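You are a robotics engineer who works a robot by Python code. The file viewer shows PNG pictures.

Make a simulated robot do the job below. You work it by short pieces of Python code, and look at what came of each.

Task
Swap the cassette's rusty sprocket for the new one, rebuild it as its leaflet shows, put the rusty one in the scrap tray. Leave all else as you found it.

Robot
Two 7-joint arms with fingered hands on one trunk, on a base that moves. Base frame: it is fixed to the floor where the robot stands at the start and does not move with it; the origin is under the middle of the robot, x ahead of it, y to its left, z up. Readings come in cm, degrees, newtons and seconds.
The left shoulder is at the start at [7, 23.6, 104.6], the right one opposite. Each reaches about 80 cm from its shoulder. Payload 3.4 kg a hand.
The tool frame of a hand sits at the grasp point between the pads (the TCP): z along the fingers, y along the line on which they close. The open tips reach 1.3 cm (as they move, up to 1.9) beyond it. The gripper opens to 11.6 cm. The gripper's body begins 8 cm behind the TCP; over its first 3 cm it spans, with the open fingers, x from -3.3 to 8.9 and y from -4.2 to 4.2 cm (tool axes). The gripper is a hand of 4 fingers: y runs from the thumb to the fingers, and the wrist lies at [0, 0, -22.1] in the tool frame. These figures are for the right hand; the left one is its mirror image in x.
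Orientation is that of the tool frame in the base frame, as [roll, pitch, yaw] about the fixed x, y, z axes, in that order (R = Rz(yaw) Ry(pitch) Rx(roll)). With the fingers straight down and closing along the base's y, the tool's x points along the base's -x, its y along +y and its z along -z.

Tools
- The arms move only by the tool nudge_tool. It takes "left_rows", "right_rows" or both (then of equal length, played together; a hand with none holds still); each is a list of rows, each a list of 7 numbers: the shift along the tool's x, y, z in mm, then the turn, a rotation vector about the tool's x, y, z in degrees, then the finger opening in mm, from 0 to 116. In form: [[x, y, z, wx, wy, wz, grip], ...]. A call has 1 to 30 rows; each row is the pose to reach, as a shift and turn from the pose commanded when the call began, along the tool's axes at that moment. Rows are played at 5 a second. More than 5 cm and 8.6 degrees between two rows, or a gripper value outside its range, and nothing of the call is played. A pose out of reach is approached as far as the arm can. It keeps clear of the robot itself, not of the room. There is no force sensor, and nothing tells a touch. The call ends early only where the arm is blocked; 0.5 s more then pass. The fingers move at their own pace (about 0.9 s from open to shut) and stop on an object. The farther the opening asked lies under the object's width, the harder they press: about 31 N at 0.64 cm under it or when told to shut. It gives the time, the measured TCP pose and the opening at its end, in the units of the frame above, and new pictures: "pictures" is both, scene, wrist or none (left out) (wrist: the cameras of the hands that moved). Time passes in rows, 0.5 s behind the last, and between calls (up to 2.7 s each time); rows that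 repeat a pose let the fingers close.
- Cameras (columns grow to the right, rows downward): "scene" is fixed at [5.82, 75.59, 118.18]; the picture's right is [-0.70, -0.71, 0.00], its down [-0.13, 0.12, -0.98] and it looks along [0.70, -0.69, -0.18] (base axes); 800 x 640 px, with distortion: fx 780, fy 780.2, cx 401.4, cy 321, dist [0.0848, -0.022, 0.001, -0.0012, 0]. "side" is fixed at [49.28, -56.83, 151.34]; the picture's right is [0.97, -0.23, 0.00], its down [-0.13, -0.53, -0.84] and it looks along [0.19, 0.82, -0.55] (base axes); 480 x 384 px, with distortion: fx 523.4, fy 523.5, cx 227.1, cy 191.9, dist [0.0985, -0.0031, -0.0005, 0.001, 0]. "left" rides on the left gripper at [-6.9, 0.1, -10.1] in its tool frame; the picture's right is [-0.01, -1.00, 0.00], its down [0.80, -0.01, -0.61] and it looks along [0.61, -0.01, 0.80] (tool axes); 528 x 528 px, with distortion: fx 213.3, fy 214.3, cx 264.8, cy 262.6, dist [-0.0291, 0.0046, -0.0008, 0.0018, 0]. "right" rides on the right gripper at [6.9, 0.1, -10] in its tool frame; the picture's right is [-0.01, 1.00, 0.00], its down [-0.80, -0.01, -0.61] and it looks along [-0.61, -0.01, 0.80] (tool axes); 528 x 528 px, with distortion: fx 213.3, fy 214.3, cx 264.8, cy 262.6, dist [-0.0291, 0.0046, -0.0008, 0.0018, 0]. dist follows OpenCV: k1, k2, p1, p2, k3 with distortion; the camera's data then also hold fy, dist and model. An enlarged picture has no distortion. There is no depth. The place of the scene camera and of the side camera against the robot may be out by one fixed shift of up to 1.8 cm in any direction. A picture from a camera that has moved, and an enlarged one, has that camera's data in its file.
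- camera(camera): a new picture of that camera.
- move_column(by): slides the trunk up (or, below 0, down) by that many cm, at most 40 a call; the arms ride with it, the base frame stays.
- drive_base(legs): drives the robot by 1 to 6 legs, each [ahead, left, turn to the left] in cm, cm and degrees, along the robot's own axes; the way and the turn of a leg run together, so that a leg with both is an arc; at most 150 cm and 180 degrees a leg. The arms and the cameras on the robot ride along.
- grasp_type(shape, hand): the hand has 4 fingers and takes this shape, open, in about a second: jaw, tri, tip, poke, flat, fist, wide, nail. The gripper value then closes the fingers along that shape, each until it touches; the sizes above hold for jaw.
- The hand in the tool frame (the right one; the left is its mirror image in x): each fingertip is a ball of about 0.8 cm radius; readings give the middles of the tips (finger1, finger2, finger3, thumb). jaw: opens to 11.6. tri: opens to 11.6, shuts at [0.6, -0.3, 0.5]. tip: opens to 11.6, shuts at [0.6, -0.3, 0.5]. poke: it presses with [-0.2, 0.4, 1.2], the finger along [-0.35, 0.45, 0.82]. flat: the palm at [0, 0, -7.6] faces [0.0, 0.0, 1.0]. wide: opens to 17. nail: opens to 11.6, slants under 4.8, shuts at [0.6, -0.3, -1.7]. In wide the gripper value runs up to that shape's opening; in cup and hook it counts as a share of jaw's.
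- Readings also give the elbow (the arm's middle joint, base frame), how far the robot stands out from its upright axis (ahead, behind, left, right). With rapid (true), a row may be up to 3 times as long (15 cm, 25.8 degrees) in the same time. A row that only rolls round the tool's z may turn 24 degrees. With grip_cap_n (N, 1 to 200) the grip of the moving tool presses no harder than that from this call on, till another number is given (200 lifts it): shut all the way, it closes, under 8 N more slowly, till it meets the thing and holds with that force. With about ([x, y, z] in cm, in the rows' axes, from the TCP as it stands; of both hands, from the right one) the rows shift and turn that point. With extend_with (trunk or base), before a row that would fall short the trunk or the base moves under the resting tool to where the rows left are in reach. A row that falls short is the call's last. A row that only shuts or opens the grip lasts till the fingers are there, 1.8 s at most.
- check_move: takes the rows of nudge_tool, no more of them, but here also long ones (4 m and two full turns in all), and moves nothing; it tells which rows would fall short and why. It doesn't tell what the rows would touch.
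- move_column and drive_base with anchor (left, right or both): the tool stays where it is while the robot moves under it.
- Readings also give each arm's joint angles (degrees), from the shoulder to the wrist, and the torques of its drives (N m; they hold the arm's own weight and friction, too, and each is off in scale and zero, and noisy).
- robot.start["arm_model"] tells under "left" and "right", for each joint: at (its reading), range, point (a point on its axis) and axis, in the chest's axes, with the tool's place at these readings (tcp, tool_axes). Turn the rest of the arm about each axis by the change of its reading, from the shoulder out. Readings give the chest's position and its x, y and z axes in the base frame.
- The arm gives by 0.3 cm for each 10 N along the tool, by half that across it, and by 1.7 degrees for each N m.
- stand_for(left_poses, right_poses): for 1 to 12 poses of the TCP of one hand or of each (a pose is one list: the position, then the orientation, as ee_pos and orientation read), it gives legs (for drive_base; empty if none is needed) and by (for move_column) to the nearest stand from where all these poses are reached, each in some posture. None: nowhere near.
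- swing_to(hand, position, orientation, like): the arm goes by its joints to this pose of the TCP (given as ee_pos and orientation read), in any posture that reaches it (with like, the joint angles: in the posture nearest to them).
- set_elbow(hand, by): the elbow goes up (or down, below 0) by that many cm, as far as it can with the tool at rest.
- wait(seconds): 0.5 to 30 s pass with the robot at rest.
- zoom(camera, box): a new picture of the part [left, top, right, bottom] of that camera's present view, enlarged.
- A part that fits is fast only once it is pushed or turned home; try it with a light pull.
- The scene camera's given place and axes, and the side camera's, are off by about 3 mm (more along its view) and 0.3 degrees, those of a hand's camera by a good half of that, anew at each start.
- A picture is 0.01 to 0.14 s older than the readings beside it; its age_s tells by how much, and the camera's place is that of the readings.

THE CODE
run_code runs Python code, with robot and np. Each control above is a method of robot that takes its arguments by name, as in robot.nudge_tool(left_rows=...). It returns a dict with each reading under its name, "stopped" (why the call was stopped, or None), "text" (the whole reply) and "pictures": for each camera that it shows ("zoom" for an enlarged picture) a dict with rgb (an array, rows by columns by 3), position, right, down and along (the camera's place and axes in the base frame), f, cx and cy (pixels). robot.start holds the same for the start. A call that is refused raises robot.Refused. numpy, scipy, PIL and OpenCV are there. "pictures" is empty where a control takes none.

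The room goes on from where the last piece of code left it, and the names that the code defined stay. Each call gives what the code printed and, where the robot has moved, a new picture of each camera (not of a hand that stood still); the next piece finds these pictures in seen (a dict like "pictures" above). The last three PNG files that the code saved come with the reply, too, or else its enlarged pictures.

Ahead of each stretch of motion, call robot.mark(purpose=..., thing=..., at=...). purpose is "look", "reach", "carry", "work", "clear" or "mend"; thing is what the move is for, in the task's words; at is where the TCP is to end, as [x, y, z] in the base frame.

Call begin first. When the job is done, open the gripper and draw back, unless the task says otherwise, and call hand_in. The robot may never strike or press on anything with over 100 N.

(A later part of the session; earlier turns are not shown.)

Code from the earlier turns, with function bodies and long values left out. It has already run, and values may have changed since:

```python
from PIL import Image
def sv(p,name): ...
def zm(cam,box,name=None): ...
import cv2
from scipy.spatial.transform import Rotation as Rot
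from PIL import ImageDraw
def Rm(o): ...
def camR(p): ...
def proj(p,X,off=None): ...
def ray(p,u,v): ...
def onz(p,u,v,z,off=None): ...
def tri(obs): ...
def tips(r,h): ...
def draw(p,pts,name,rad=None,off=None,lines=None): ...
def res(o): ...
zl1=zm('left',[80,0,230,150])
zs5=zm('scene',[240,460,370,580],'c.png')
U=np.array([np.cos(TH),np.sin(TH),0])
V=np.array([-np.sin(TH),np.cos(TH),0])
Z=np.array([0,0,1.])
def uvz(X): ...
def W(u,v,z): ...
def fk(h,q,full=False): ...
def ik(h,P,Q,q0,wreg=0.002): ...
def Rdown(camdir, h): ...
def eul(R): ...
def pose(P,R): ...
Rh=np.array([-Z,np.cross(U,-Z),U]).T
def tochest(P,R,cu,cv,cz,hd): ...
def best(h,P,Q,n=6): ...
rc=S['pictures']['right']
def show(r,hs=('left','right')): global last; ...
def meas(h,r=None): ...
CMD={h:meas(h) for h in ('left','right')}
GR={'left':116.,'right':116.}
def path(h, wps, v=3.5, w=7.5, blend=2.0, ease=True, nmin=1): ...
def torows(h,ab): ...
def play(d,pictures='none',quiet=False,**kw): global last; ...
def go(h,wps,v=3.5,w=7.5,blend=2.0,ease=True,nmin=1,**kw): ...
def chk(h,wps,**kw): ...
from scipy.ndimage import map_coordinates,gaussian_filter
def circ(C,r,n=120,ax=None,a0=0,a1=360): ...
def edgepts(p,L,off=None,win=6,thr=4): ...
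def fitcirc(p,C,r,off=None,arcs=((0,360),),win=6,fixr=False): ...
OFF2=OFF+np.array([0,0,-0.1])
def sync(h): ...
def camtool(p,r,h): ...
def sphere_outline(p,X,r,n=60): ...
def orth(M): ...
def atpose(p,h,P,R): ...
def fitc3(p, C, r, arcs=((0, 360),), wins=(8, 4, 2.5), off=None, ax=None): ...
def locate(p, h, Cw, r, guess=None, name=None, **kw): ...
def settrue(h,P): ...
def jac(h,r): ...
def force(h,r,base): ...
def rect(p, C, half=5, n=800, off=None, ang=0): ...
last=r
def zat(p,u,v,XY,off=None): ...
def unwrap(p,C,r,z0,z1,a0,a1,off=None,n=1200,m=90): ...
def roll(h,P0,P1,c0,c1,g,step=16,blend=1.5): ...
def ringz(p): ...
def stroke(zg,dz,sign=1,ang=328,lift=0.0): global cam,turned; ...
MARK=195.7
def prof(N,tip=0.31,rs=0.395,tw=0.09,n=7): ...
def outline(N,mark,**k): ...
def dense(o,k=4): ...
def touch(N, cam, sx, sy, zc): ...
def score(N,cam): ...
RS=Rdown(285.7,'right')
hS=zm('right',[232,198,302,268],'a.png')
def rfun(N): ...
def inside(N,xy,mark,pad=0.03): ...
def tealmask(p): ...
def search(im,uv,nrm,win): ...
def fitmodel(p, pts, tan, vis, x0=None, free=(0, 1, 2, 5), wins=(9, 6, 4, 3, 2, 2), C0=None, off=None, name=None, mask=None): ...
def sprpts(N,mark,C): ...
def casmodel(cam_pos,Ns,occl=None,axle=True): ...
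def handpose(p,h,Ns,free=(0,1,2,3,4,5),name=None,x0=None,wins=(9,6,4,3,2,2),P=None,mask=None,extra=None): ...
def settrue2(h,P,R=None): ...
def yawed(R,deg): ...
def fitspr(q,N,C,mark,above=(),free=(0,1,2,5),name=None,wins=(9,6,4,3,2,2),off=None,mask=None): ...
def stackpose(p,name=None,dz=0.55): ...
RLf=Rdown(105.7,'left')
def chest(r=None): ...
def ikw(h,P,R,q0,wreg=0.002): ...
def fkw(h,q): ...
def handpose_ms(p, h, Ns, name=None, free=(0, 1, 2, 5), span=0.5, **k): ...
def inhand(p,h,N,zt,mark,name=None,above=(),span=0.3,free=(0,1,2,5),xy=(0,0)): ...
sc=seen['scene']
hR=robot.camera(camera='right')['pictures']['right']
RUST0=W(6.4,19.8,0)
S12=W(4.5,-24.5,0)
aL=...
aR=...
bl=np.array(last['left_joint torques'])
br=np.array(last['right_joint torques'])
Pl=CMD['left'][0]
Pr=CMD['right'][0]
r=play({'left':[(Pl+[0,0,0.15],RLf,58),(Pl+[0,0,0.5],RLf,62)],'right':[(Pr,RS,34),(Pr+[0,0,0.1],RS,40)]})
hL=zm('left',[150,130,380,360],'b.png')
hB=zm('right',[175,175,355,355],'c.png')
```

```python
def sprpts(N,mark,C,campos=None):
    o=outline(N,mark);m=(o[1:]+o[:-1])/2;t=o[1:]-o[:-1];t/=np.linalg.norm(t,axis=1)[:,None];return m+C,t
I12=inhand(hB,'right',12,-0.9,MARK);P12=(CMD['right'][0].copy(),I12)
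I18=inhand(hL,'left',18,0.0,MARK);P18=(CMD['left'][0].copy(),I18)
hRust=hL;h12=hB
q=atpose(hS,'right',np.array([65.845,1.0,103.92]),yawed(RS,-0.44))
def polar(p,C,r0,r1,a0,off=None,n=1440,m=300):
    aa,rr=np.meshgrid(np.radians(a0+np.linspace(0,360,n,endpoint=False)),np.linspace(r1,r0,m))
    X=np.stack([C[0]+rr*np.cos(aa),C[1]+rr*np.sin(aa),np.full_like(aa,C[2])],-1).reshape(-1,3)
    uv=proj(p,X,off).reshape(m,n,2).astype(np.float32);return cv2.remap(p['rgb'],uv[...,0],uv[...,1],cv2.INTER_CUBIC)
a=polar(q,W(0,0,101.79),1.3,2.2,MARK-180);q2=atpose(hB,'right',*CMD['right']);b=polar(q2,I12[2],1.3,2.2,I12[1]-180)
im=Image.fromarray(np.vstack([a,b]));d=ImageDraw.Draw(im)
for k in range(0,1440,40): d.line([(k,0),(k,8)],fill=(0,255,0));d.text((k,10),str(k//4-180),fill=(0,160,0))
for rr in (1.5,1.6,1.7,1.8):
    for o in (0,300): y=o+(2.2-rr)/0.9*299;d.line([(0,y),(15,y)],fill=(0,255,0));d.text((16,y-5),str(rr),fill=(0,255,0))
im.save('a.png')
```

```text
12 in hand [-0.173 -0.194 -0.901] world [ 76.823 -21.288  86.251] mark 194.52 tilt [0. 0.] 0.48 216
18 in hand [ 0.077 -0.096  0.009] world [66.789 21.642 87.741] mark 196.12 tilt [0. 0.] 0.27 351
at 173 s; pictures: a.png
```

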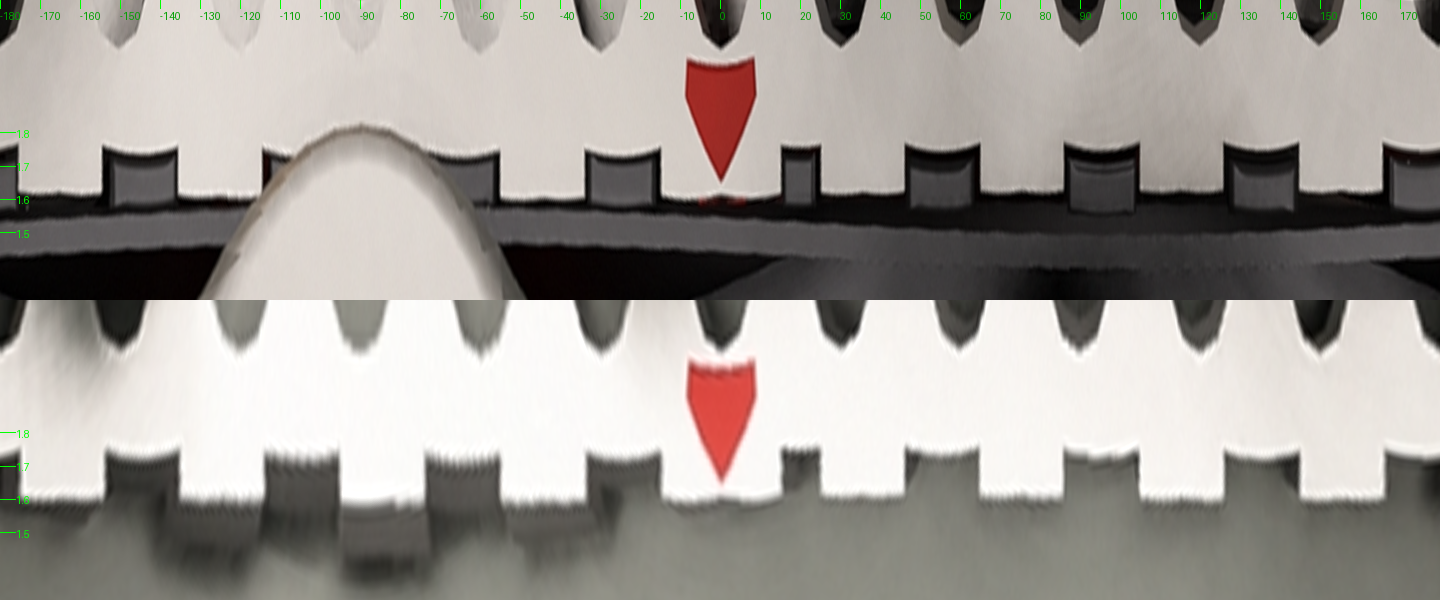

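```python
NOT=[(15,25)]+[(46+40*i,65+40*i) for i in range(8)]
def borepts():
    L=[]
    def pol(a,r): return [r*np.cos(np.radians(a)),r*np.sin(np.radians(a)),0]
    for i,(a,b) in enumerate(NOT):
        nx=NOT[(i+1)%9][0]+(360 if i==8 else 0)
        L+=[pol(a,1.612),pol(a,1.76)]+[list(np.array(pol(a,1.76))*(1-s)+np.array(pol(b,1.76))*s) for s in (.25,.5,.75)]+[pol(b,1.76),pol(b,1.612)]+[pol(b+(nx-b)*s,1.612) for s in (.25,.5,.75)]
    L=np.array(L+L[:1])[::-1];return L
def segs(o):
    m=(o[1:]+o[:-1])/2;t=o[1:]-o[:-1];t/=np.linalg.norm(t,axis=1)[:,None];return m,t
def sprmodel(N,C,F,cp,bore=True,rim=True):
    ms=[];ts=[]
    if rim: m,t=segs(outline(N,0));ms.append(m);ts.append(t)
    if bore: m,t=segs(borepts());ms+= [m,m];ts+=[t,t]
    m=np.vstack(ms);t=np.vstack(ts);n=np.stack([t[:,1],-t[:,0],0*t[:,0]],1)
    cl=F.T@(cp-C);d=cl-m;side=(n*d).sum(1)/np.linalg.norm(d,axis=1)>0.25
    if cl[2]<-0.09: top,bot=m-[0,0,0.18],m
    else: top,bot=m,m-[0,0,0.18]
    return np.vstack([top,bot[side]])@F.T+C,np.vstack([t,t[side]])@F.T
def Fm(mark): return Rot.from_euler('z',mark,degrees=True).as_matrix()
def coarse(q,pts,dirs,span,step=0.04,off=None,mask=None):
    g=gaussian_filter(q['rgb'].astype(float),(1.2,1.2,0));G=np.minimum(np.sqrt(sum(np.gradient(g[...,c])[k]**2 for c in range(3) for k in (0,1))/3),10)*~(tealmask(q) if mask is None else mask);b_=None
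    for a in np.arange(-span,span+.001,step):
        for b in np.arange(-span,span+.001,step):
            d=a*dirs[0]+b*dirs[1];uv=proj(q,pts+d,off);s_=map_coordinates(G,[uv[:,1],uv[:,0]],order=1).mean()
            if b_ is None or s_>b_[0]: b_=(s_,d)
    return b_[1]
def fitS(q,N,C,F,free=(0,1,2,3,4,5),span=0.3,name=None,off=None,vis=None,wins=(6,5,4,3,2,2),mask=None,bore=True):
    C=np.array(C,float);cp=np.array(q['position'])+(0 if off is None else off)
    if span:
        pts,tan=sprmodel(N,C,F,cp,bore);v=np.ones(len(pts),bool) if vis is None else vis(pts)
        dirs=(np.array(q['right']),np.array(q['down'])) if 2 in free else (np.array([1.,0,0]),np.array([0,1.,0]))
        C=C+coarse(q,pts[v],dirs,span,max(span/12,0.02),off,mask)
    for k in range(2):
        pts,tan=sprmodel(N,C,F,cp,bore);v=np.ones(len(pts),bool) if vis is None else vis(pts)
        x,res,n=fitmodel(q,pts,tan,v,None,free,wins if k==0 else wins[-3:],C,off,name if k else None,mask)
        C=C+x[:3];F=Rot.from_rotvec(x[3:],degrees=True).as_matrix()@F
    return C,F,res,n
def markof(F): return np.degrees(np.arctan2(F[1,0],F[0,0]))%360
Fn=np.array([Z,np.cross(-U,Z),-U]).T
Fn=Rot.from_rotvec(-U*10,degrees=True).as_matrix()@Fn
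zN=zs5;nom=np.zeros(zN['rgb'].shape[:2],bool)
Cn,Fn1,res,n=fitS(zN,18,W(-2.05,40.6,90.65),Fn,free=(0,1,2,3,4,5),span=0.5,off=OFF2,vis=lambda p:p[:,2]>88.5,name='a.png',wins=(14,10,6,4,3,2),mask=nom)
print(uvz(Cn),'mark dir',Fn1[:,0]@U,Fn1[:,0]@V,Fn1[2,0],'normal',Fn1[:,2]@U,Fn1[:,2]@V,Fn1[2,2],res,n)
print('mark from left cam',uvz(onz(zl1,177,196,92.8)))
for nm,q_ in {'blk near-left top':(183,572),'blk front-left':(246,590),'blk right top':(534,390),'blk right bottom':(534,473),'next left':(398,604),'next right':(693,453)}.items():
    print(nm,uvz(onz(zN,*q_,88.2 if 'bottom' not in nm else 86.75,OFF2)))
```

```text
[-2.35 40.79 90.7 ] mark dir -0.028702212162229287 0.1311737514625043 0.990943807662295 normal -0.9995341396106558 -0.01405804962465925 -0.027090127233664725 0.27 627
mark from left cam [-1.99 40.91 92.8 ]
blk near-left top [-1.69 44.41 88.2 ]
blk front-left [-2.8  44.38 88.2 ]
blk right top [-2.67 37.15 88.2 ]
blk right bottom [-2.56 37.04 86.75]
next left [-4.89 43.65 88.2 ]
next right [-5.96 37.74 88.2 ]
at 173 s; pictures: a.png
```

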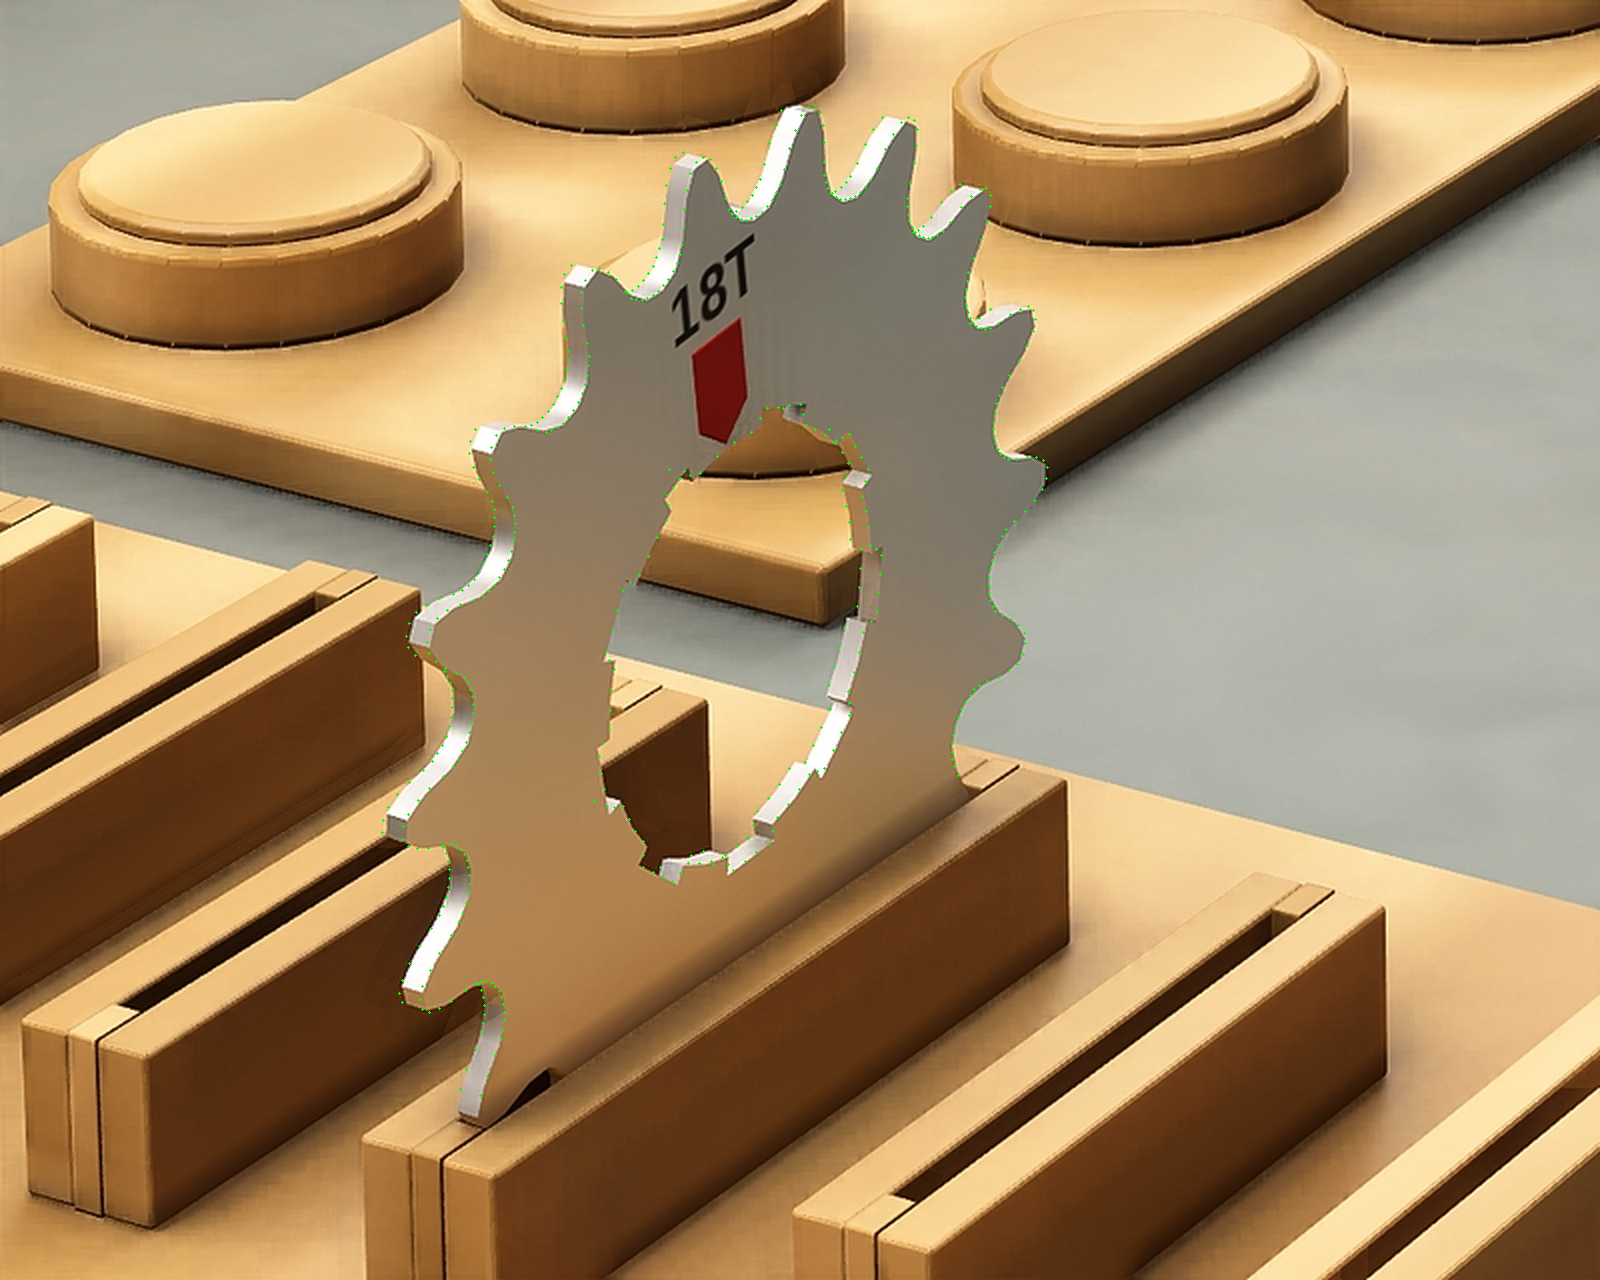

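```python
print(Cn, uvz(Cn)); print(Fn1); print(Rh)
print(CMD, GR)
ps=robot.camera(camera='scene')['pictures']['scene']
pd=robot.camera(camera='side')['pictures']['side']
from PIL import Image
Image.fromarray(ps['rgb']).save('/tmp/s.png'); Image.fromarray(pd['rgb']).resize((960,768),Image.LANCZOS).save('/tmp/d.png')
pl=robot.camera(camera='left')['pictures']['left']
Image.fromarray(pl['rgb']).save('/tmp/l.png')
```

```text
[52.637 39.578 90.697] [-2.35 40.79 90.7 ]
[[-0.063 -0.275 -0.959]
 [ 0.119  0.952 -0.281]
 [ 0.991 -0.132 -0.027]]
[[-0.    -0.267  0.964]
 [-0.     0.964  0.267]
 [-1.     0.     0.   ]]
{'left': (array([66.676, 21.69 , 87.75 ]), array([[ 0.271, -0.963, -0.   ],
       [-0.963, -0.271, -0.   ],
       [-0.   ,  0.   , -1.   ]])), 'right': (array([ 76.684, -21.506,  85.35 ]), array([[ 0.271, -0.963, -0.   ],
       [-0.963, -0.271, -0.   ],
       [ 0.   ,  0.   , -1.   ]]))} {'left': 62, 'right': 40}
at 173 s; pictures: s.png, d.png, l.png
```

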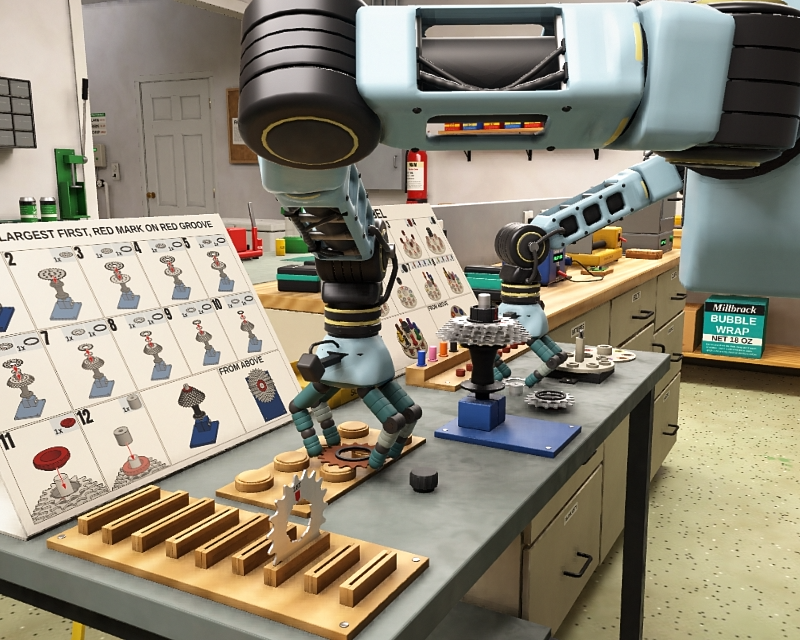

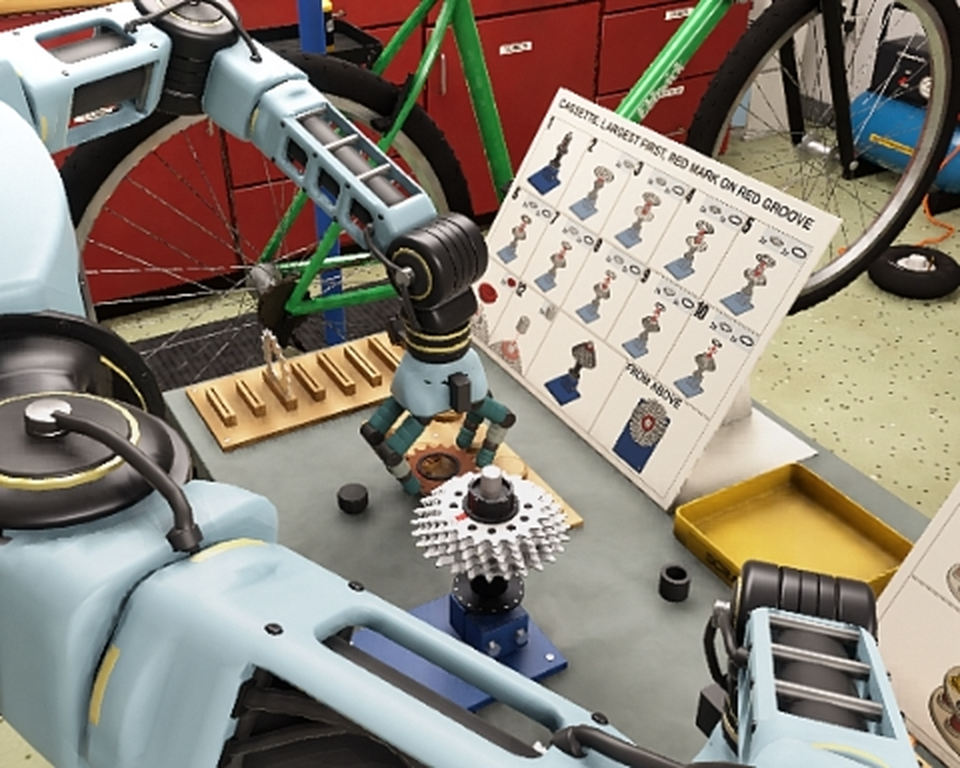

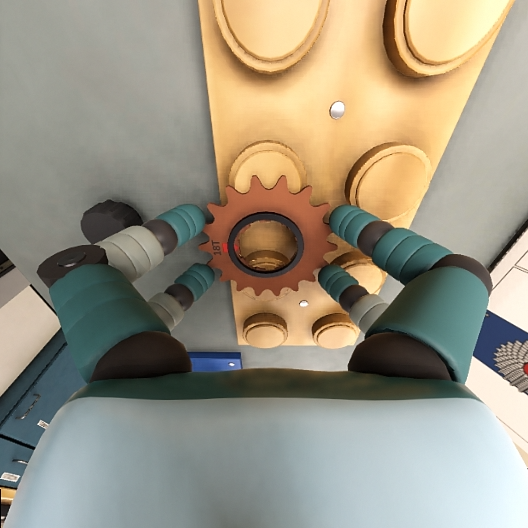

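```python
from scipy.spatial.transform import Rotation as Rot
qn=np.array(last['left_joint angles'])
print(fkw('left',qn))
def pitchR(R,deg): # fingers tilt down by deg (camera-up horizontal hand), about tool y
    a=R@Rot.from_rotvec([0,np.radians(deg),0]).as_matrix()
    b=R@Rot.from_rotvec([0,-np.radians(deg),0]).as_matrix()
    return a if (a[2,2]<b[2,2])==(deg>0) else b
out=ikw('left',W(5,21,97),RLf,qn); print(out)
for q0 in ([-11,81,-70,122,-86,-81,-131],[-13,73,-60,113,94,72,50],[10,60,-60,125,90,75,40]):
    for P,R in ((W(-9,40.8,97),pitchR(Rh,15)),(W(-7,40.8,91),Rh),(W(-2,40.8,91),Rh),(W(-2,40.8,95),Rh),(W(-2,38,104),pitchR(Rh,30))):
        print(np.round(ikw('left',P,R,np.array(q0,float))[0],0), ikw('left',P,R,np.array(q0,float))[1:])
    print()
```

```text
(array([66.431, 21.61 , 88.007]), array([[ 0.283, -0.959,  0.003],
       [-0.959, -0.283,  0.001],
       [-0.   , -0.003, -1.   ]]), [array([ 30.99 ,  14.433, 123.246]), array([ 29.215,  20.883, 123.249]), array([ 34.065,  27.482, 123.723]), array([ 47.505,  41.41 , 123.571]), array([ 55.047,  36.304, 119.142]), array([ 66.377,  21.586, 110.147]), array([ 66.388,  21.59 , 104.647])])
(array([ 104.309,   45.617, -113.551,  114.634,  -86.16 ,   73.914,   66.786]), np.float64(0.00021029361696047534))
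[ -15.  109.  -78.  144.  -80.  -83. -125.] (np.float64(0.0007108983865427658),)
[ -15.   84.  -73.  119.  -90.  -87. -125.] (np.float64(0.000183025143510586),)
[ -10.   82.  -69.  118.  -86.  -79. -126.] (np.float64(0.00013469216636734563),)
[ -10.   90.  -69.  127.  -83.  -81. -127.] (np.float64(0.00022064654275062698),)
[  24.  127.  -78.  144.  -78.  -32. -103.] (np.float64(6.4637801428108235),)

[-18. 109. -75. 144. 100.  84.  55.] (np.float64(0.0009059389168635373),)
[-21.  83. -66. 119.  89.  87.  55.] (np.float64(0.0002656502806202916),)
[-17.  82. -62. 118.  94.  79.  54.] (np.float64(0.0001975428355761123),)
[-16.  90. -63. 127.  97.  81.  53.] (np.float64(0.0004319622392120345),)
[ 15. 128. -72. 144. 103.  37.  79.] (np.float64(6.473221993844779),)

[ -7. 109. -85. 144.  99.  81.  54.] (np.float64(0.0010483265739269373),)
[-10.  84. -78. 119.  90.  88.  55.] (np.float64(0.00044948077713070727),)
[ -6.  83. -73. 118.  95.  80.  54.] (np.float64(0.0004123009620766959),)
[ -4.  90. -74. 127.  97.  81.  53.] (np.float64(0.0005521974088081396),)
[ 22. 127. -77. 144. 102.  33.  77.] (np.float64(6.473065471092863),)
at 173 s; pictures: none, as the robot has not moved
```

```python
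dz=np.array([0,0,12.])
def jpath(q0,q1,n=12,dz=dz):
    for s in np.linspace(0,1,n+1):
        q=q0+(q1-q0)*s
        P,R,J=fkw('left',q)
        P=P+dz
        cam_=P+R@np.array([-8,0,-10.]); 
        tips=[P+R@np.array([x,y,0]) for x in(-2.7,2.7) for y in(-5,5)]
        print('%.2f'%s,np.round(uvz(P),1),'zdir',np.round([R[:,2]@U,R[:,2]@V,R[2,2]],2),'mintip %.1f'%min(t[2] for t in tips),'cam',np.round(uvz(cam_),1),'wrist',np.round(uvz(J[5]+dz),0),'elbow',np.round(uvz(J[3]+dz),0))
for q0 in ([-11,81,-70,122,-86,-81,-131],[-13,73,-60,113,94,72,50],[0,40,-20,100,60,72,20]):
    for P,R in ((W(-10,40.8,101),pitchR(Rh,10)),(W(-7,40.8,91),Rh),(W(-2,40.8,91),Rh),(W(-2,40.8,96),Rh),(W(-2,38,104),pitchR(Rh,30))):
        o=ikw('left',P-dz,R,np.array(q0,float)); print(np.round(o[0],0), round(o[1],3))
    print()
for q0 in ([105,7,-104,99,104,-75,-8],[60,30,-60,99,104,-60,-8],[40,30,-30,99,30,-60,50]):
    o=ikw('left',W(0,0,105)-dz,Rdown(188,'left'),np.array(q0,float)); print(np.round(o[0],0), round(o[1],3))
```

```text
[ -17.   87.  -76.  123.  -87.  -84. -126.] 0.0
[ -10.   60.  -75.   87.  -95.  -84. -116.] 0.001
[  -5.   59.  -73.   86.  -93.  -78. -116.] 0.001
[  -8.   69.  -71.  100.  -90.  -78. -121.] 0.001
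[  -7.  102.  -62.  143.  -48.  -58. -142.] 0.002

[-24.  87. -70. 123.  93.  84.  54.] 0.0
[-16.  59. -67.  87.  82.  81.  64.] 0.001
[-11.  58. -65.  86.  83.  75.  64.] 0.001
[-14.  68. -63. 100.  87.  75.  59.] 0.0
[-11. 103. -58. 143. 132.  59.  38.] 0.002

[-39.  87. -54. 123.  93.  83.  54.] 0.002
[-34.  52. -40.  87.  68.  71.  68.] 0.001
[-28.  50. -39.  86.  69.  64.  67.] 0.001
[-35.  60. -35. 100.  76.  64.  61.] 0.001
[-16. 104. -53. 143. 133.  60.  39.] 0.002

[  98.    4. -112.   97.   96.  -68.   -7.] 0.0
[ 77.   9. -92.  97.  77. -88.  -8.] 0.001
[  55.    6.  -72.   97.   56. -106.  -16.] 0.001
at 173 s; pictures: none, as the robot has not moved
```

```python
qA=ikw('left',W(-10,40.8,101)-dz,pitchR(Rh,10),np.array([-13,73,-60,113,94,72,50.]))[0]
qB=ikw('left',W(-10,40.8,101)-dz,pitchR(Rh,10),np.array([-11,81,-70,122,-86,-81,-131.]))[0]
print('to A'); jpath(qn,qA,8)
print('to B'); jpath(qn,qB,8)
qH=ikw('left',W(0,0,106)-dz,Rdown(188,'left'),np.array([105,7,-104,99,104,-75,-8.]))[0]
qL=ikw('left',W(-2,40.8,97)-dz,Rh,qA)[0]
print('to hub'); jpath(qL,qH,10)
```

```text
to A
0.00 [  6.1  19.8 100. ] zdir [ 0.  0. -1.] mintip 100.0 cam [  6.   27.8 110. ] wrist [  6.  20. 122.] elbow [ -7.  44. 136.]
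0.12 [-8.1 16.6 98. ] zdir [-0.5  -0.24 -0.83] mintip 95.0 cam [ -5.2  26.6 105.4] wrist [  3.  22. 116.] elbow [ -9.  46. 130.]
0.25 [-17.8  13.2 102.5] zdir [-0.77 -0.5  -0.41] mintip 97.8 cam [-14.3  25.1 106. ] wrist [ -1.  24. 112.] elbow [-13.  48. 126.]
0.38 [-21.   11.3 109.6] zdir [-0.7  -0.71  0.1 ] mintip 104.4 cam [-19.7  24.  109.5] wrist [ -6.  27. 107.] elbow [-17.  50. 124.]
0.50 [-18.4  12.  115.1] zdir [-0.34 -0.81  0.48] mintip 110.2 cam [-21.2  24.4 113.2] wrist [-11.  30. 105.] elbow [-21.  52. 123.]
0.62 [-12.9  15.8 116.5] zdir [ 0.16 -0.77  0.62] mintip 112.5 cam [-20.   26.4 115.4] wrist [-17.  33. 103.] elbow [-25.  53. 124.]
0.75 [ -8.1  22.6 113.4] zdir [ 0.63 -0.6   0.5 ] mintip 110.3 cam [-18.2  30.2 115.3] wrist [-22.  36. 102.] elbow [-28.  55. 125.]
0.88 [ -6.8  31.3 107.4] zdir [ 0.93 -0.32  0.19] mintip 104.6 cam [-17.4  35.2 113.3] wrist [-27.  38. 103.] elbow [-30.  56. 128.]
1.00 [-10.   40.8 101. ] zdir [ 0.98 -0.   -0.17] mintip 98.3 cam [-18.5  40.8 110.6] wrist [-32.  41. 105.] elbow [-31.  56. 131.]
to B
0.00 [  6.1  19.8 100. ] zdir [ 0.  0. -1.] mintip 100.0 cam [  6.   27.8 110. ] wrist [  6.  20. 122.] elbow [ -7.  44. 136.]
0.12 [ 2.1 13.8 96. ] zdir [-0.05 -0.37 -0.93] mintip 94.7 cam [  4.7  24.6 102.3] wrist [  3.  22. 117.] elbow [ -9.  46. 131.]
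0.25 [-0.4 10.2 94.7] zdir [ 0.02 -0.64 -0.76] mintip 91.5 cam [ 3.4 22.  97.9] wrist [ -1.  24. 112.] elbow [-12.  48. 127.]
0.38 [-1.1  9.8 94.6] zdir [ 0.2  -0.79 -0.59] mintip 90.1 cam [ 2.3 22.  96.4] wrist [ -5.  27. 108.] elbow [-16.  50. 124.]
0.50 [-1.2 12.7 94.7] zdir [ 0.43 -0.78 -0.45] mintip 89.7 cam [ 0.7 25.2 97. ] wrist [-11.  30. 105.] elbow [-21.  52. 123.]
0.62 [-1.7 18.4 94.8] zdir [ 0.66 -0.65 -0.37] mintip 89.9 cam [-2.5 30.4 99.2] wrist [-16.  33. 103.] elbow [-25.  53. 124.]
0.75 [-3.4 25.9 95.5] zdir [ 0.84 -0.45 -0.31] mintip 90.1 cam [ -7.4  35.7 102.6] wrist [-22.  36. 102.] elbow [-28.  55. 126.]
0.88 [-6.3 33.7 97.5] zdir [ 0.94 -0.21 -0.26] mintip 92.8 cam [-13.1  39.3 106.7] wrist [-27.  38. 103.] elbow [-30.  56. 128.]
1.00 [-10.   40.8 101. ] zdir [ 0.98  0.   -0.17] mintip 98.3 cam [-18.5  40.8 110.6] wrist [-32.  41. 105.] elbow [-30.  56. 131.]
to hub
0.00 [-2.  40.8 97. ] zdir [ 1.  0. -0.] mintip 94.3 cam [-12.   40.8 105. ] wrist [-24.  41.  97.] elbow [-31.  54. 124.]
0.10 [ 2.5 33.  94.8] zdir [ 0.98 -0.15 -0.09] mintip 92.1 cam [ -6.7  34.4 103.6] wrist [-19.  36.  97.] elbow [-29.  52. 121.]
0.20 [ 6.2 23.8 94.5] zdir [ 0.92 -0.36 -0.14] mintip 91.8 cam [ -2.1  26.8 103.9] wrist [-14.  32.  98.] elbow [-26.  51. 119.]
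0.30 [ 8.4 14.3 96.1] zdir [ 0.8  -0.57 -0.17] mintip 93.0 cam [  1.1  18.7 105.6] wrist [ -9.  27. 100.] elbow [-22.  48. 117.]
0.40 [ 8.5  5.3 98.6] zdir [ 0.62 -0.76 -0.2 ] mintip 95.1 cam [  2.2  10.8 108.3] wrist [ -5.  22. 103.] elbow [-18.  46. 117.]
0.50 [  6.6  -2.  101.3] zdir [ 0.38 -0.89 -0.26] mintip 97.2 cam [  1.1   3.9 111.2] wrist [ -2.  18. 107.] elbow [-14.  43. 118.]
0.60 [  3.5  -7.  103.3] zdir [ 0.14 -0.91 -0.38] mintip 98.8 cam [ -1.5  -1.  113.5] wrist [  0.  13. 112.] elbow [-10.  41. 121.]
0.70 [  0.3  -9.  104.1] zdir [-0.06 -0.83 -0.56] mintip 99.6 cam [ -4.6  -3.7 114.6] wrist [  2.   9. 116.] elbow [ -6.  38. 124.]
0.80 [ -1.8  -8.2 104.1] zdir [-0.16 -0.63 -0.76] mintip 100.4 cam [ -7.2  -3.9 114.8] wrist [  2.   6. 121.] elbow [ -4.  35. 129.]
0.90 [ -1.9  -4.9 104.3] zdir [-0.14 -0.34 -0.93] mintip 102.2 cam [ -8.4  -2.1 115. ] wrist [  1.   3. 125.] elbow [ -3.  32. 134.]
1.00 [ -0.  -0. 106.] zdir [ 0. -0. -1.] mintip 106.0 cam [ -7.9   1.  116. ] wrist [ -0.   0. 128.] elbow [ -3.  28. 139.]
at 173 s; pictures: none, as the robot has not moved
```

```python
wps=[(W(-2,30,101)-dz,None,60)]
from scipy.spatial.transform import Slerp
def slerpR(A,B,s): return Slerp([0,1],Rot.from_matrix([A,B]))(s).as_matrix()
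R1=pitchR(Rh,10)
def rowsof(h,poses):
    P0,R0=CMD[h]; rows=[]
    for P,R,g in poses:
        rows.append(list(R0.T@(P-P0)*10)+list(np.degrees(Rot.from_matrix(R0.T@R).as_rotvec()))+[g])
    return rows
poses=[(W(-1,30,100)-dz,slerpR(RLf,R1,0.5),60),(W(-9,40.8,98)-dz,R1,60),(W(-7,40.8,91)-dz,Rh,60),(W(-2,40.8,91)-dz,Rh,60),(W(-2,40.8,97)-dz,Rh,60)]
RHub=Rdown(188,'left')
for s,P in ((0.25,W(0,32,103)),(0.5,W(0,22,107)),(0.75,W(0,11,108)),(1,W(0,0,107))):
    poses.append((P-dz,slerpR(Rh,RHub,s),60))
r=robot.check_move(left_rows=rowsof('left',poses[:5])); print(r['text'])
r=robot.check_move(left_rows=rowsof('left',poses)); print(r['text'])
print(np.degrees(Rot.from_matrix(Rh.T@RHub).as_rotvec()))
```

```text
left hand would fall short: row 2, 3, 4, 5 (row 2: joint 3, 5 at its end (1 is at the shoulder); short by 13.3 cm and 56.0 degrees; another posture of the arm reaches the last pose; with extend_with the robot looks for a place from which the rows are in reach)
left fingertips at the last pose, as now bent (base frame): [[51.2, 43.1, 87.0], [51.2, 43.2, 83.2], [53.4, 35.7, 83.2], [53.3, 35.7, 87.0]]
left hand would fall short: row 2, 3, 4, 5, 6, 7 (row 2: joint 3, 5 at its end (1 is at the shoulder); short by 13.3 cm and 56.0 degrees; another posture of the arm reaches the last pose; with extend_with the robot looks for a place from which the rows are in reach)
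left fingertips at the last pose, as now bent (base frame): [[64.7, -3.3, 95.5], [68.5, -2.8, 95.5], [67.3, 5.0, 95.5], [63.5, 4.4, 95.6]]
[-123.398    8.088 -123.398]
at 173 s; pictures: scene, side
```

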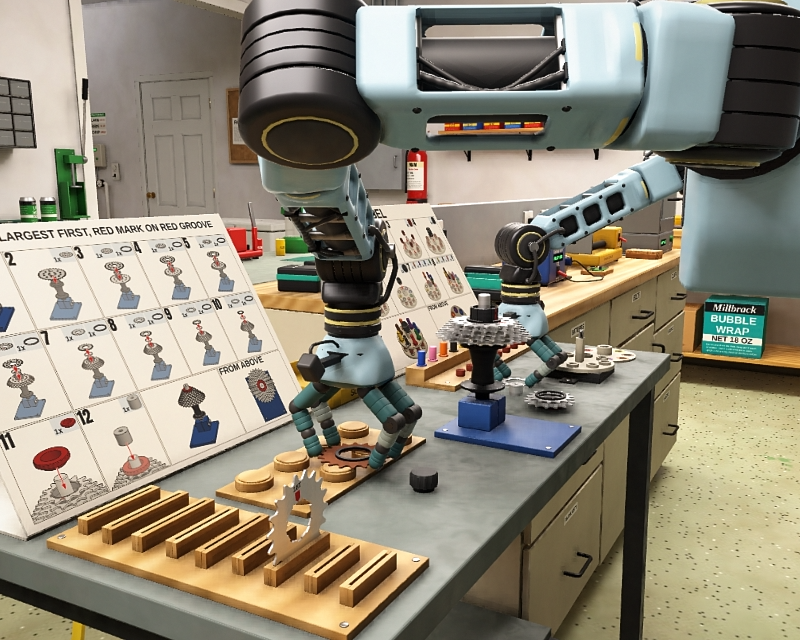

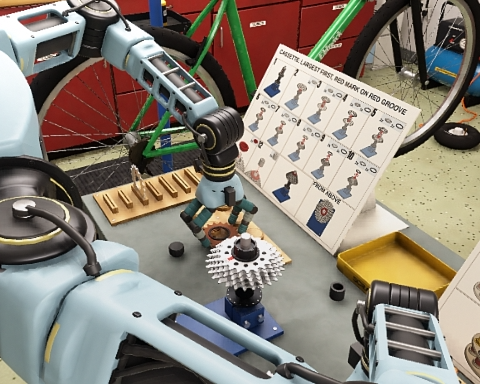

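```python
print([k for k in r.keys()])
# candidates: first rows up/left while yawing, then swing through the stretched wrist
dz=np.array([0,0,12.])
for P,R in ((W(2,34,106),RLf),(W(2,36,106),Rdown(75,'left')),(W(0,38,104),Rdown(60,'left'))):
    o=ikw('left',P-dz,R,qn); print(np.round(o[0]),round(o[1],3))
    qb=ikw('left',W(-9,40.8,100)-dz,pitchR(Rh,5),qB)[0]
    jpath(o[0],qb,8)
```

```text
['stopped', 'text', 'left hand would fall short', 'left fingertips at the last pose, as now bent (base frame)', 'pictures']
[ 104.   72. -119.  122.  -95.   75.   50.] 0.001
0.00 [  2.  34. 106.] zdir [ 0.  0. -1.] mintip 106.0 cam [  2.  42. 116.] wrist [  2.  34. 128.] elbow [-19.  54. 136.]
0.12 [  1.9  28.2 101.5] zdir [ 0.06 -0.29 -0.96] mintip 100.0 cam [  3.8  38.3 109. ] wrist [  0.  34. 123.] elbow [-20.  54. 134.]
0.25 [ 1.7 23.8 98.8] zdir [ 0.17 -0.51 -0.84] mintip 95.8 cam [  4.6  34.9 104.5] wrist [ -2.  35. 117.] elbow [-21.  55. 132.]
0.38 [ 1.7 21.6 97.5] zdir [ 0.32 -0.65 -0.69] mintip 93.4 cam [  4.5  33.  102.5] wrist [ -5.  36. 113.] elbow [-22.  55. 130.]
0.50 [ 1.6 21.8 96.9] zdir [ 0.5  -0.67 -0.54] mintip 92.6 cam [  3.   33.3 102.4] wrist [-10.  37. 109.] elbow [-24.  55. 129.]
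0.62 [ 0.9 24.4 96.7] zdir [ 0.69 -0.6  -0.4 ] mintip 91.5 cam [ -0.3  35.3 103.4] wrist [-14.  38. 106.] elbow [-26.  55. 128.]
0.75 [-0.9 29.  96.9] zdir [ 0.85 -0.44 -0.29] mintip 91.7 cam [ -5.3  37.8 105. ] wrist [-20.  39. 103.] elbow [-28.  55. 128.]
0.88 [-4.2 34.7 97.9] zdir [ 0.96 -0.23 -0.19] mintip 93.5 cam [-11.6  39.8 107. ] wrist [-25.  40. 102.] elbow [-29.  56. 128.]
1.00 [ -9.   40.8 100. ] zdir [ 1.   -0.   -0.09] mintip 97.3 cam [-18.3  40.8 108.8] wrist [-31.  41. 102.] elbow [-31.  56. 129.]
[ 103.   76. -118.  121.  -95.   75.   15.] 0.001
0.00 [  2.  36. 106.] zdir [ 0.  0. -1.] mintip 106.0 cam [  6.1  42.9 116. ] wrist [  2.  36. 128.] elbow [-21.  55. 136.]
0.12 [  2.2  30.4 101.4] zdir [ 0.08 -0.27 -0.96] mintip 99.8 cam [  7.1  38.6 109.9] wrist [  0.  36. 123.] elbow [-21.  55. 134.]
0.25 [ 2.2 26.  98.6] zdir [ 0.19 -0.48 -0.85] mintip 95.8 cam [  7.   35.1 106.3] wrist [ -2.  37. 118.] elbow [-22.  55. 132.]
0.38 [ 2.1 23.6 97.1] zdir [ 0.34 -0.62 -0.71] mintip 93.5 cam [  5.8  33.3 104.6] wrist [ -5.  37. 113.] elbow [-23.  55. 130.]
0.50 [ 1.8 23.5 96.5] zdir [ 0.52 -0.65 -0.56] mintip 91.9 cam [  3.5  33.5 104.4] wrist [-10.  38. 109.] elbow [-24.  55. 129.]
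0.62 [ 1.  25.7 96.4] zdir [ 0.7  -0.58 -0.42] mintip 91.3 cam [ -0.3  35.2 104.9] wrist [-14.  39. 106.] elbow [-26.  55. 128.]
0.75 [-0.9 29.7 96.8] zdir [ 0.85 -0.43 -0.3 ] mintip 91.9 cam [ -5.5  37.5 105.9] wrist [-20.  39. 103.] elbow [-28.  55. 128.]
0.88 [-4.2 35.  97.9] zdir [ 0.95 -0.22 -0.2 ] mintip 93.8 cam [-11.7  39.5 107.2] wrist [-25.  40. 102.] elbow [-29.  56. 128.]
1.00 [ -9.   40.8 100. ] zdir [ 1.   -0.   -0.09] mintip 97.3 cam [-18.3  40.8 108.8] wrist [-31.  41. 102.] elbow [-31.  56. 129.]
[ 101.   81. -119.  123.  -99.   74.   -3.] 0.002
0.00 [ -0.  38. 104.] zdir [ 0.  0. -1.] mintip 104.0 cam [  5.7  43.6 114. ] wrist [  0.  38. 126.] elbow [-23.  56. 135.]
0.12 [ 0.4 32.7 99.9] zdir [ 0.09 -0.25 -0.96] mintip 98.5 cam [  6.3  39.3 109.1] wrist [ -2.  38. 121.] elbow [-23.  56. 134.]
0.25 [ 0.6 28.4 97.5] zdir [ 0.21 -0.46 -0.87] mintip 95.0 cam [  5.9  35.9 106.3] wrist [ -4.  38. 117.] elbow [-24.  56. 132.]
0.38 [ 0.7 25.7 96.4] zdir [ 0.35 -0.59 -0.73] mintip 92.6 cam [  4.6  34.1 105.2] wrist [ -7.  39. 113.] elbow [-24.  56. 131.]
0.50 [ 0.6 25.2 96.1] zdir [ 0.52 -0.63 -0.58] mintip 91.4 cam [  2.2  34.1 105.1] wrist [-11.  39. 109.] elbow [-25.  56. 130.]
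0.62 [ 0.  26.8 96.3] zdir [ 0.7  -0.57 -0.44] mintip 91.4 cam [ -1.4  35.4 105.6] wrist [-15.  39. 106.] elbow [-27.  56. 129.]
0.75 [-1.6 30.3 96.9] zdir [ 0.85 -0.43 -0.31] mintip 92.2 cam [ -6.2  37.4 106.4] wrist [-20.  40. 104.] elbow [-28.  56. 129.]
0.88 [-4.5 35.2 98. ] zdir [ 0.95 -0.23 -0.2 ] mintip 94.1 cam [-12.   39.4 107.5] wrist [-26.  40. 102.] elbow [-30.  56. 128.]
1.00 [ -9.   40.8 100. ] zdir [ 1.   -0.   -0.09] mintip 97.3 cam [-18.3  40.8 108.8] wrist [-31.  41. 102.] elbow [-31.  56. 129.]
at 173 s; pictures: none, as the robot has not moved
```

```python
dz=np.array([0,0,12.])
from scipy.interpolate import CubicSpline
qv0=ikw('left',W(2,34,106)-dz,Rdown(90,'left'),qn)[0]
qb=ikw('left',W(-9,40.8,100)-dz,pitchR(Rh,5),qB)[0]
qm=(qv0+qb)/2; qm[5]=0
Pm,Rm,_=fkw('left',qm); print(uvz(Pm+dz))
qm2=ikw('left',W(1,25,102)-dz,Rm,qm)[0]; print(np.round(qm2))
cs=CubicSpline([0,0.5,1],np.array([qn,qm2,qb]),bc_type='natural')
poses=[]
for s in np.linspace(0,1,21)[1:]:
    P,R,J=fkw('left',cs(s)); poses.append((P,R,60))
    print(np.round(uvz(P+dz),1),np.round(cs(s)),'%.1f'%min((P+dz+R@np.array([x,y,0]))[2] for x in(-2.7,2.7) for y in(-5,5)))
tail=[(W(-7,40.8,91)-dz,Rh,60),(W(-2,40.8,91)-dz,Rh,60),(W(-2,40.8,97)-dz,Rh,60)]
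for s,P in ((0.25,W(0,32,103)),(0.5,W(0,22,107)),(0.75,W(0,11,108)),(1,W(0,0,107))):
    tail.append((P-dz,slerpR(Rh,RHub,s),60))
r=robot.check_move(left_rows=rowsof('left',poses+tail)); print(r['text'])
```

```text
[-0.07 21.84 95.46]
[ 47.  89. -90. 127. -60.  10. -72.]
[ 3.3 18.8 99.5] [  90.   45. -115.  109.  -89.   60.   53.] 98.7
[ 1.1 17.9 99.6] [  85.   51. -112.  112.  -84.   55.   36.] 98.6
[ -0.3  17.4 100.2] [  81.   57. -109.  114.  -80.   51.   21.] 98.5
[ -1.2  17.3 101. ] [  77.   63. -106.  117.  -75.   46.    5.] 98.4
[ -1.4  17.6 101.8] [  72.   69. -103.  119.  -71.   41.  -10.] 98.4
[ -1.3  18.4 102.4] [  67.   74. -100.  121.  -68.   35.  -24.] 98.5
[ -0.9  19.5 102.8] [ 63.  79. -97. 123. -65.  30. -38.] 98.5
[ -0.3  21.1 102.9] [ 58.  83. -95. 125. -62.  23. -50.] 98.5
[  0.4  22.9 102.6] [ 52.  86. -92. 126. -61.  17. -62.] 98.5
[  1.  25. 102.] [ 47.  89. -90. 127. -60.  10. -72.] 97.8
[  1.5  27.2 101.2] [ 41.  90. -88. 127. -60.   2. -81.] 96.7
[  1.8  29.4 100.2] [ 36.  91. -86. 127. -61.  -7. -89.] 95.6
[ 1.9 31.5 99.3] [ 29.  92. -84. 126. -63. -15. -96.] 94.7
[ 1.6 33.5 98.4] [  23.   91.  -83.  125.  -66.  -25. -102.] 94.0
[ 1.  35.3 97.8] [  17.   90.  -81.  124.  -69.  -34. -107.] 93.7
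[-0.  36.8 97.5] [  10.   89.  -80.  123.  -72.  -44. -111.] 93.7
[-1.5 38.  97.6] [   4.   88.  -79.  122.  -76.  -54. -115.] 94.0
[-3.5 39.1 98. ] [  -3.   86.  -77.  120.  -81.  -65. -118.] 94.7
[-6.  40.  98.8] [  -9.   84.  -76.  118.  -85.  -75. -122.] 95.8
[ -9.   40.8 100. ] [ -16.   81.  -75.  116.  -90.  -86. -125.] 97.3
left hand would fall short: row 26, 27 (row 26: the arm would meet the robot's body; short by 9.2 cm and 37.0 degrees; another posture of the arm reaches the last pose; with extend_with the robot looks for a place from which the rows are in reach)
left fingertips at the last pose, as now bent (base frame): [[64.7, -3.3, 95.5], [68.5, -2.8, 95.5], [67.3, 5.0, 95.5], [63.5, 4.4, 95.6]]
at 173 s; pictures: scene, side
```

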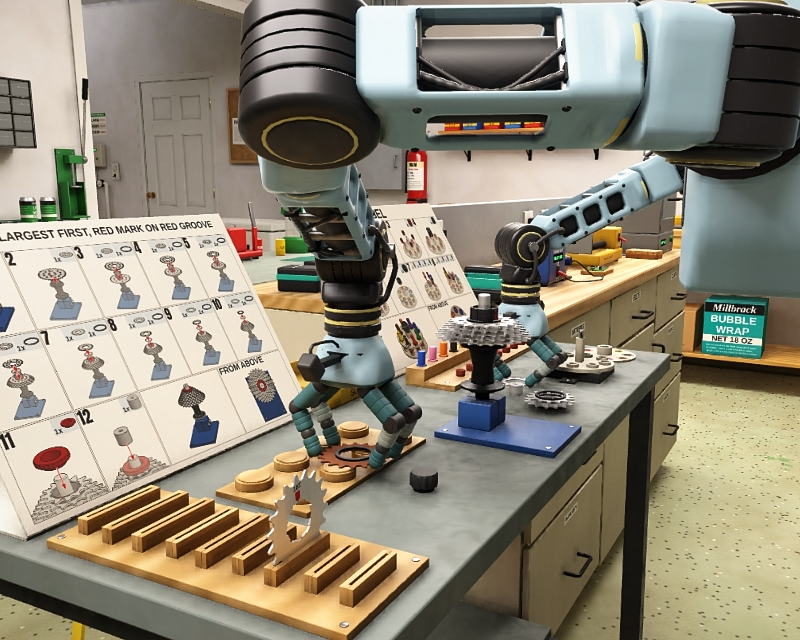

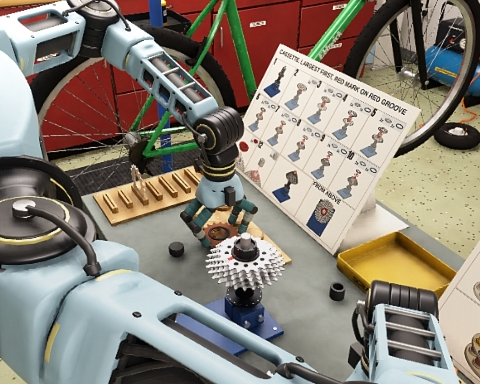

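```python
posP=CubicSpline([0,0.25,0.5,0.75,1],np.array([CMD['left'][0]+dz,W(2,22,102),W(0,26,103),W(-4,33,102),W(-10,40.8,98)]))
def outposes(n=16):
    o=[]
    for s in np.linspace(0,1,n+1)[1:]:
        P,R,J=fkw('left',cs(s)); o.append((posP(s)-dz,R,60))
    return o
outp=outposes(12)
mid=[(W(-7,40.8,91)-dz,Rh,60),(W(-2,40.8,91)-dz,Rh,60),(W(-2,40.8,96)-dz,Rh,60)]
Rd15=Rdown(15.5,'left')
variants={
 'slerp_far':[(W(4,38,102),slerpR(Rh,RHub,.25)),(W(8,33,105),slerpR(Rh,RHub,.5)),(W(7,24,107),slerpR(Rh,RHub,.75)),(W(4,14,107),RHub),(W(0,0,107),RHub)],
 'slerp_mid':[(W(3,36,101),slerpR(Rh,RHub,.25)),(W(6,28,104),slerpR(Rh,RHub,.5)),(W(5,18,106),slerpR(Rh,RHub,.75)),(W(2,8,107),RHub),(W(0,0,107),RHub)],
 'down_first':[(W(3,38,100),slerpR(Rh,Rdown(60,'left'),.5)),(W(5,32,103),Rdown(60,'left')),(W(4,18,106),Rdown(120,'left')),(W(0,0,107),RHub)],
}
for k,v in variants.items():
    r=robot.check_move(left_rows=rowsof('left',outp+mid+[(P-dz,R,60) for P,R in v])); print(k,r['left hand would fall short'], len(outp+mid))
```

```text
slerp_far row 18, 19, 20 (row 18: the arm would meet the robot's body; short by 2.6 cm and 13.0 degrees; another posture of the arm reaches the last pose; with extend_with the robot looks for a place from which the rows are in reach) 15
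slerp_mid row 18, 19, 20 (row 18: the arm would meet the robot's body; short by 4.7 cm and 21.0 degrees; another posture of the arm reaches the last pose; with extend_with the robot looks for a place from which the rows are in reach) 15
Traceback (most recent call last):
  File "code102", line 17, in <module>
    r=robot.check_move(left_rows=rowsof('left',outp+mid+[(P-dz,R,60) for P,R in v])); print(k,r['left hand would fall short'], len(outp+mid))
                                                                                              ~^^^^^^^^^^^^^^^^^^^^^^^^^^^^^^
KeyError: 'left hand would fall short'
at 173 s; pictures: scene, side
```

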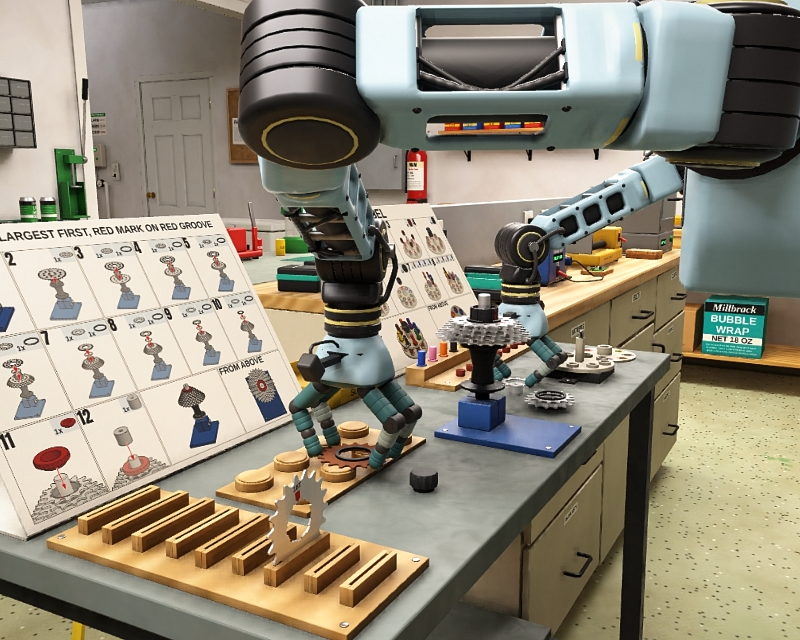

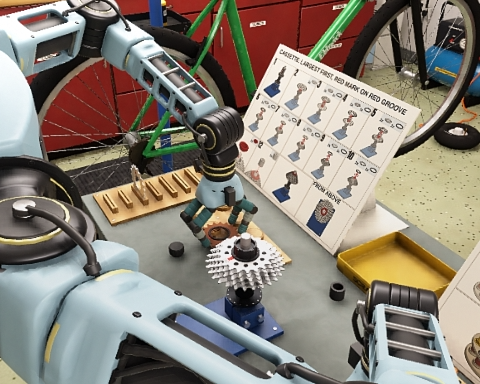

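```python
z0=last['chest position'][2]
robot.mark(purpose='clear',thing='rusty sprocket',at=[float(x) for x in CMD['left'][0]+dz])
r=robot.move_column(by=12)
last=r
print(r['stopped'],r['chest position'],r['left_ee_pos'],r['right_ee_pos'],r['left_joint angles'])
dzc=r['chest position'][2]-z0
for h in ('left','right'): CMD[h]=(CMD[h][0]+np.array([0,0,12.0]),CMD[h][1])
outp=[(P+dz,R,g) for P,R,g in outposes(26)]
rows=rowsof('left',outp)
# step sizes
prev=CMD['left']; mx=0;ma=0
for P,R,g in outp:
    mx=max(mx,np.linalg.norm(P-prev[0])); ma=max(ma,np.degrees(Rot.from_matrix(prev[1].T@R).magnitude())); prev=(P,R)
print(mx,ma)
print(robot.check_move(left_rows=rows)['text'])
```

```text
None [29.14, -3.57, 135.07] [66.56, 21.87, 99.75] [76.97, -21.45, 97.2] [94.6, 38.2, -118.9, 106.1, -93.9, 63.9, 69.0]
1.7387129431452335 10.809160208596584
every row is in reach
left fingertips at the last pose, as now bent (base frame): [[43.7, 41.0, 100.0], [43.4, 40.9, 96.2], [45.6, 33.4, 96.2], [45.9, 33.5, 100.0]]
at 175 s; pictures: scene, right, left, side
```

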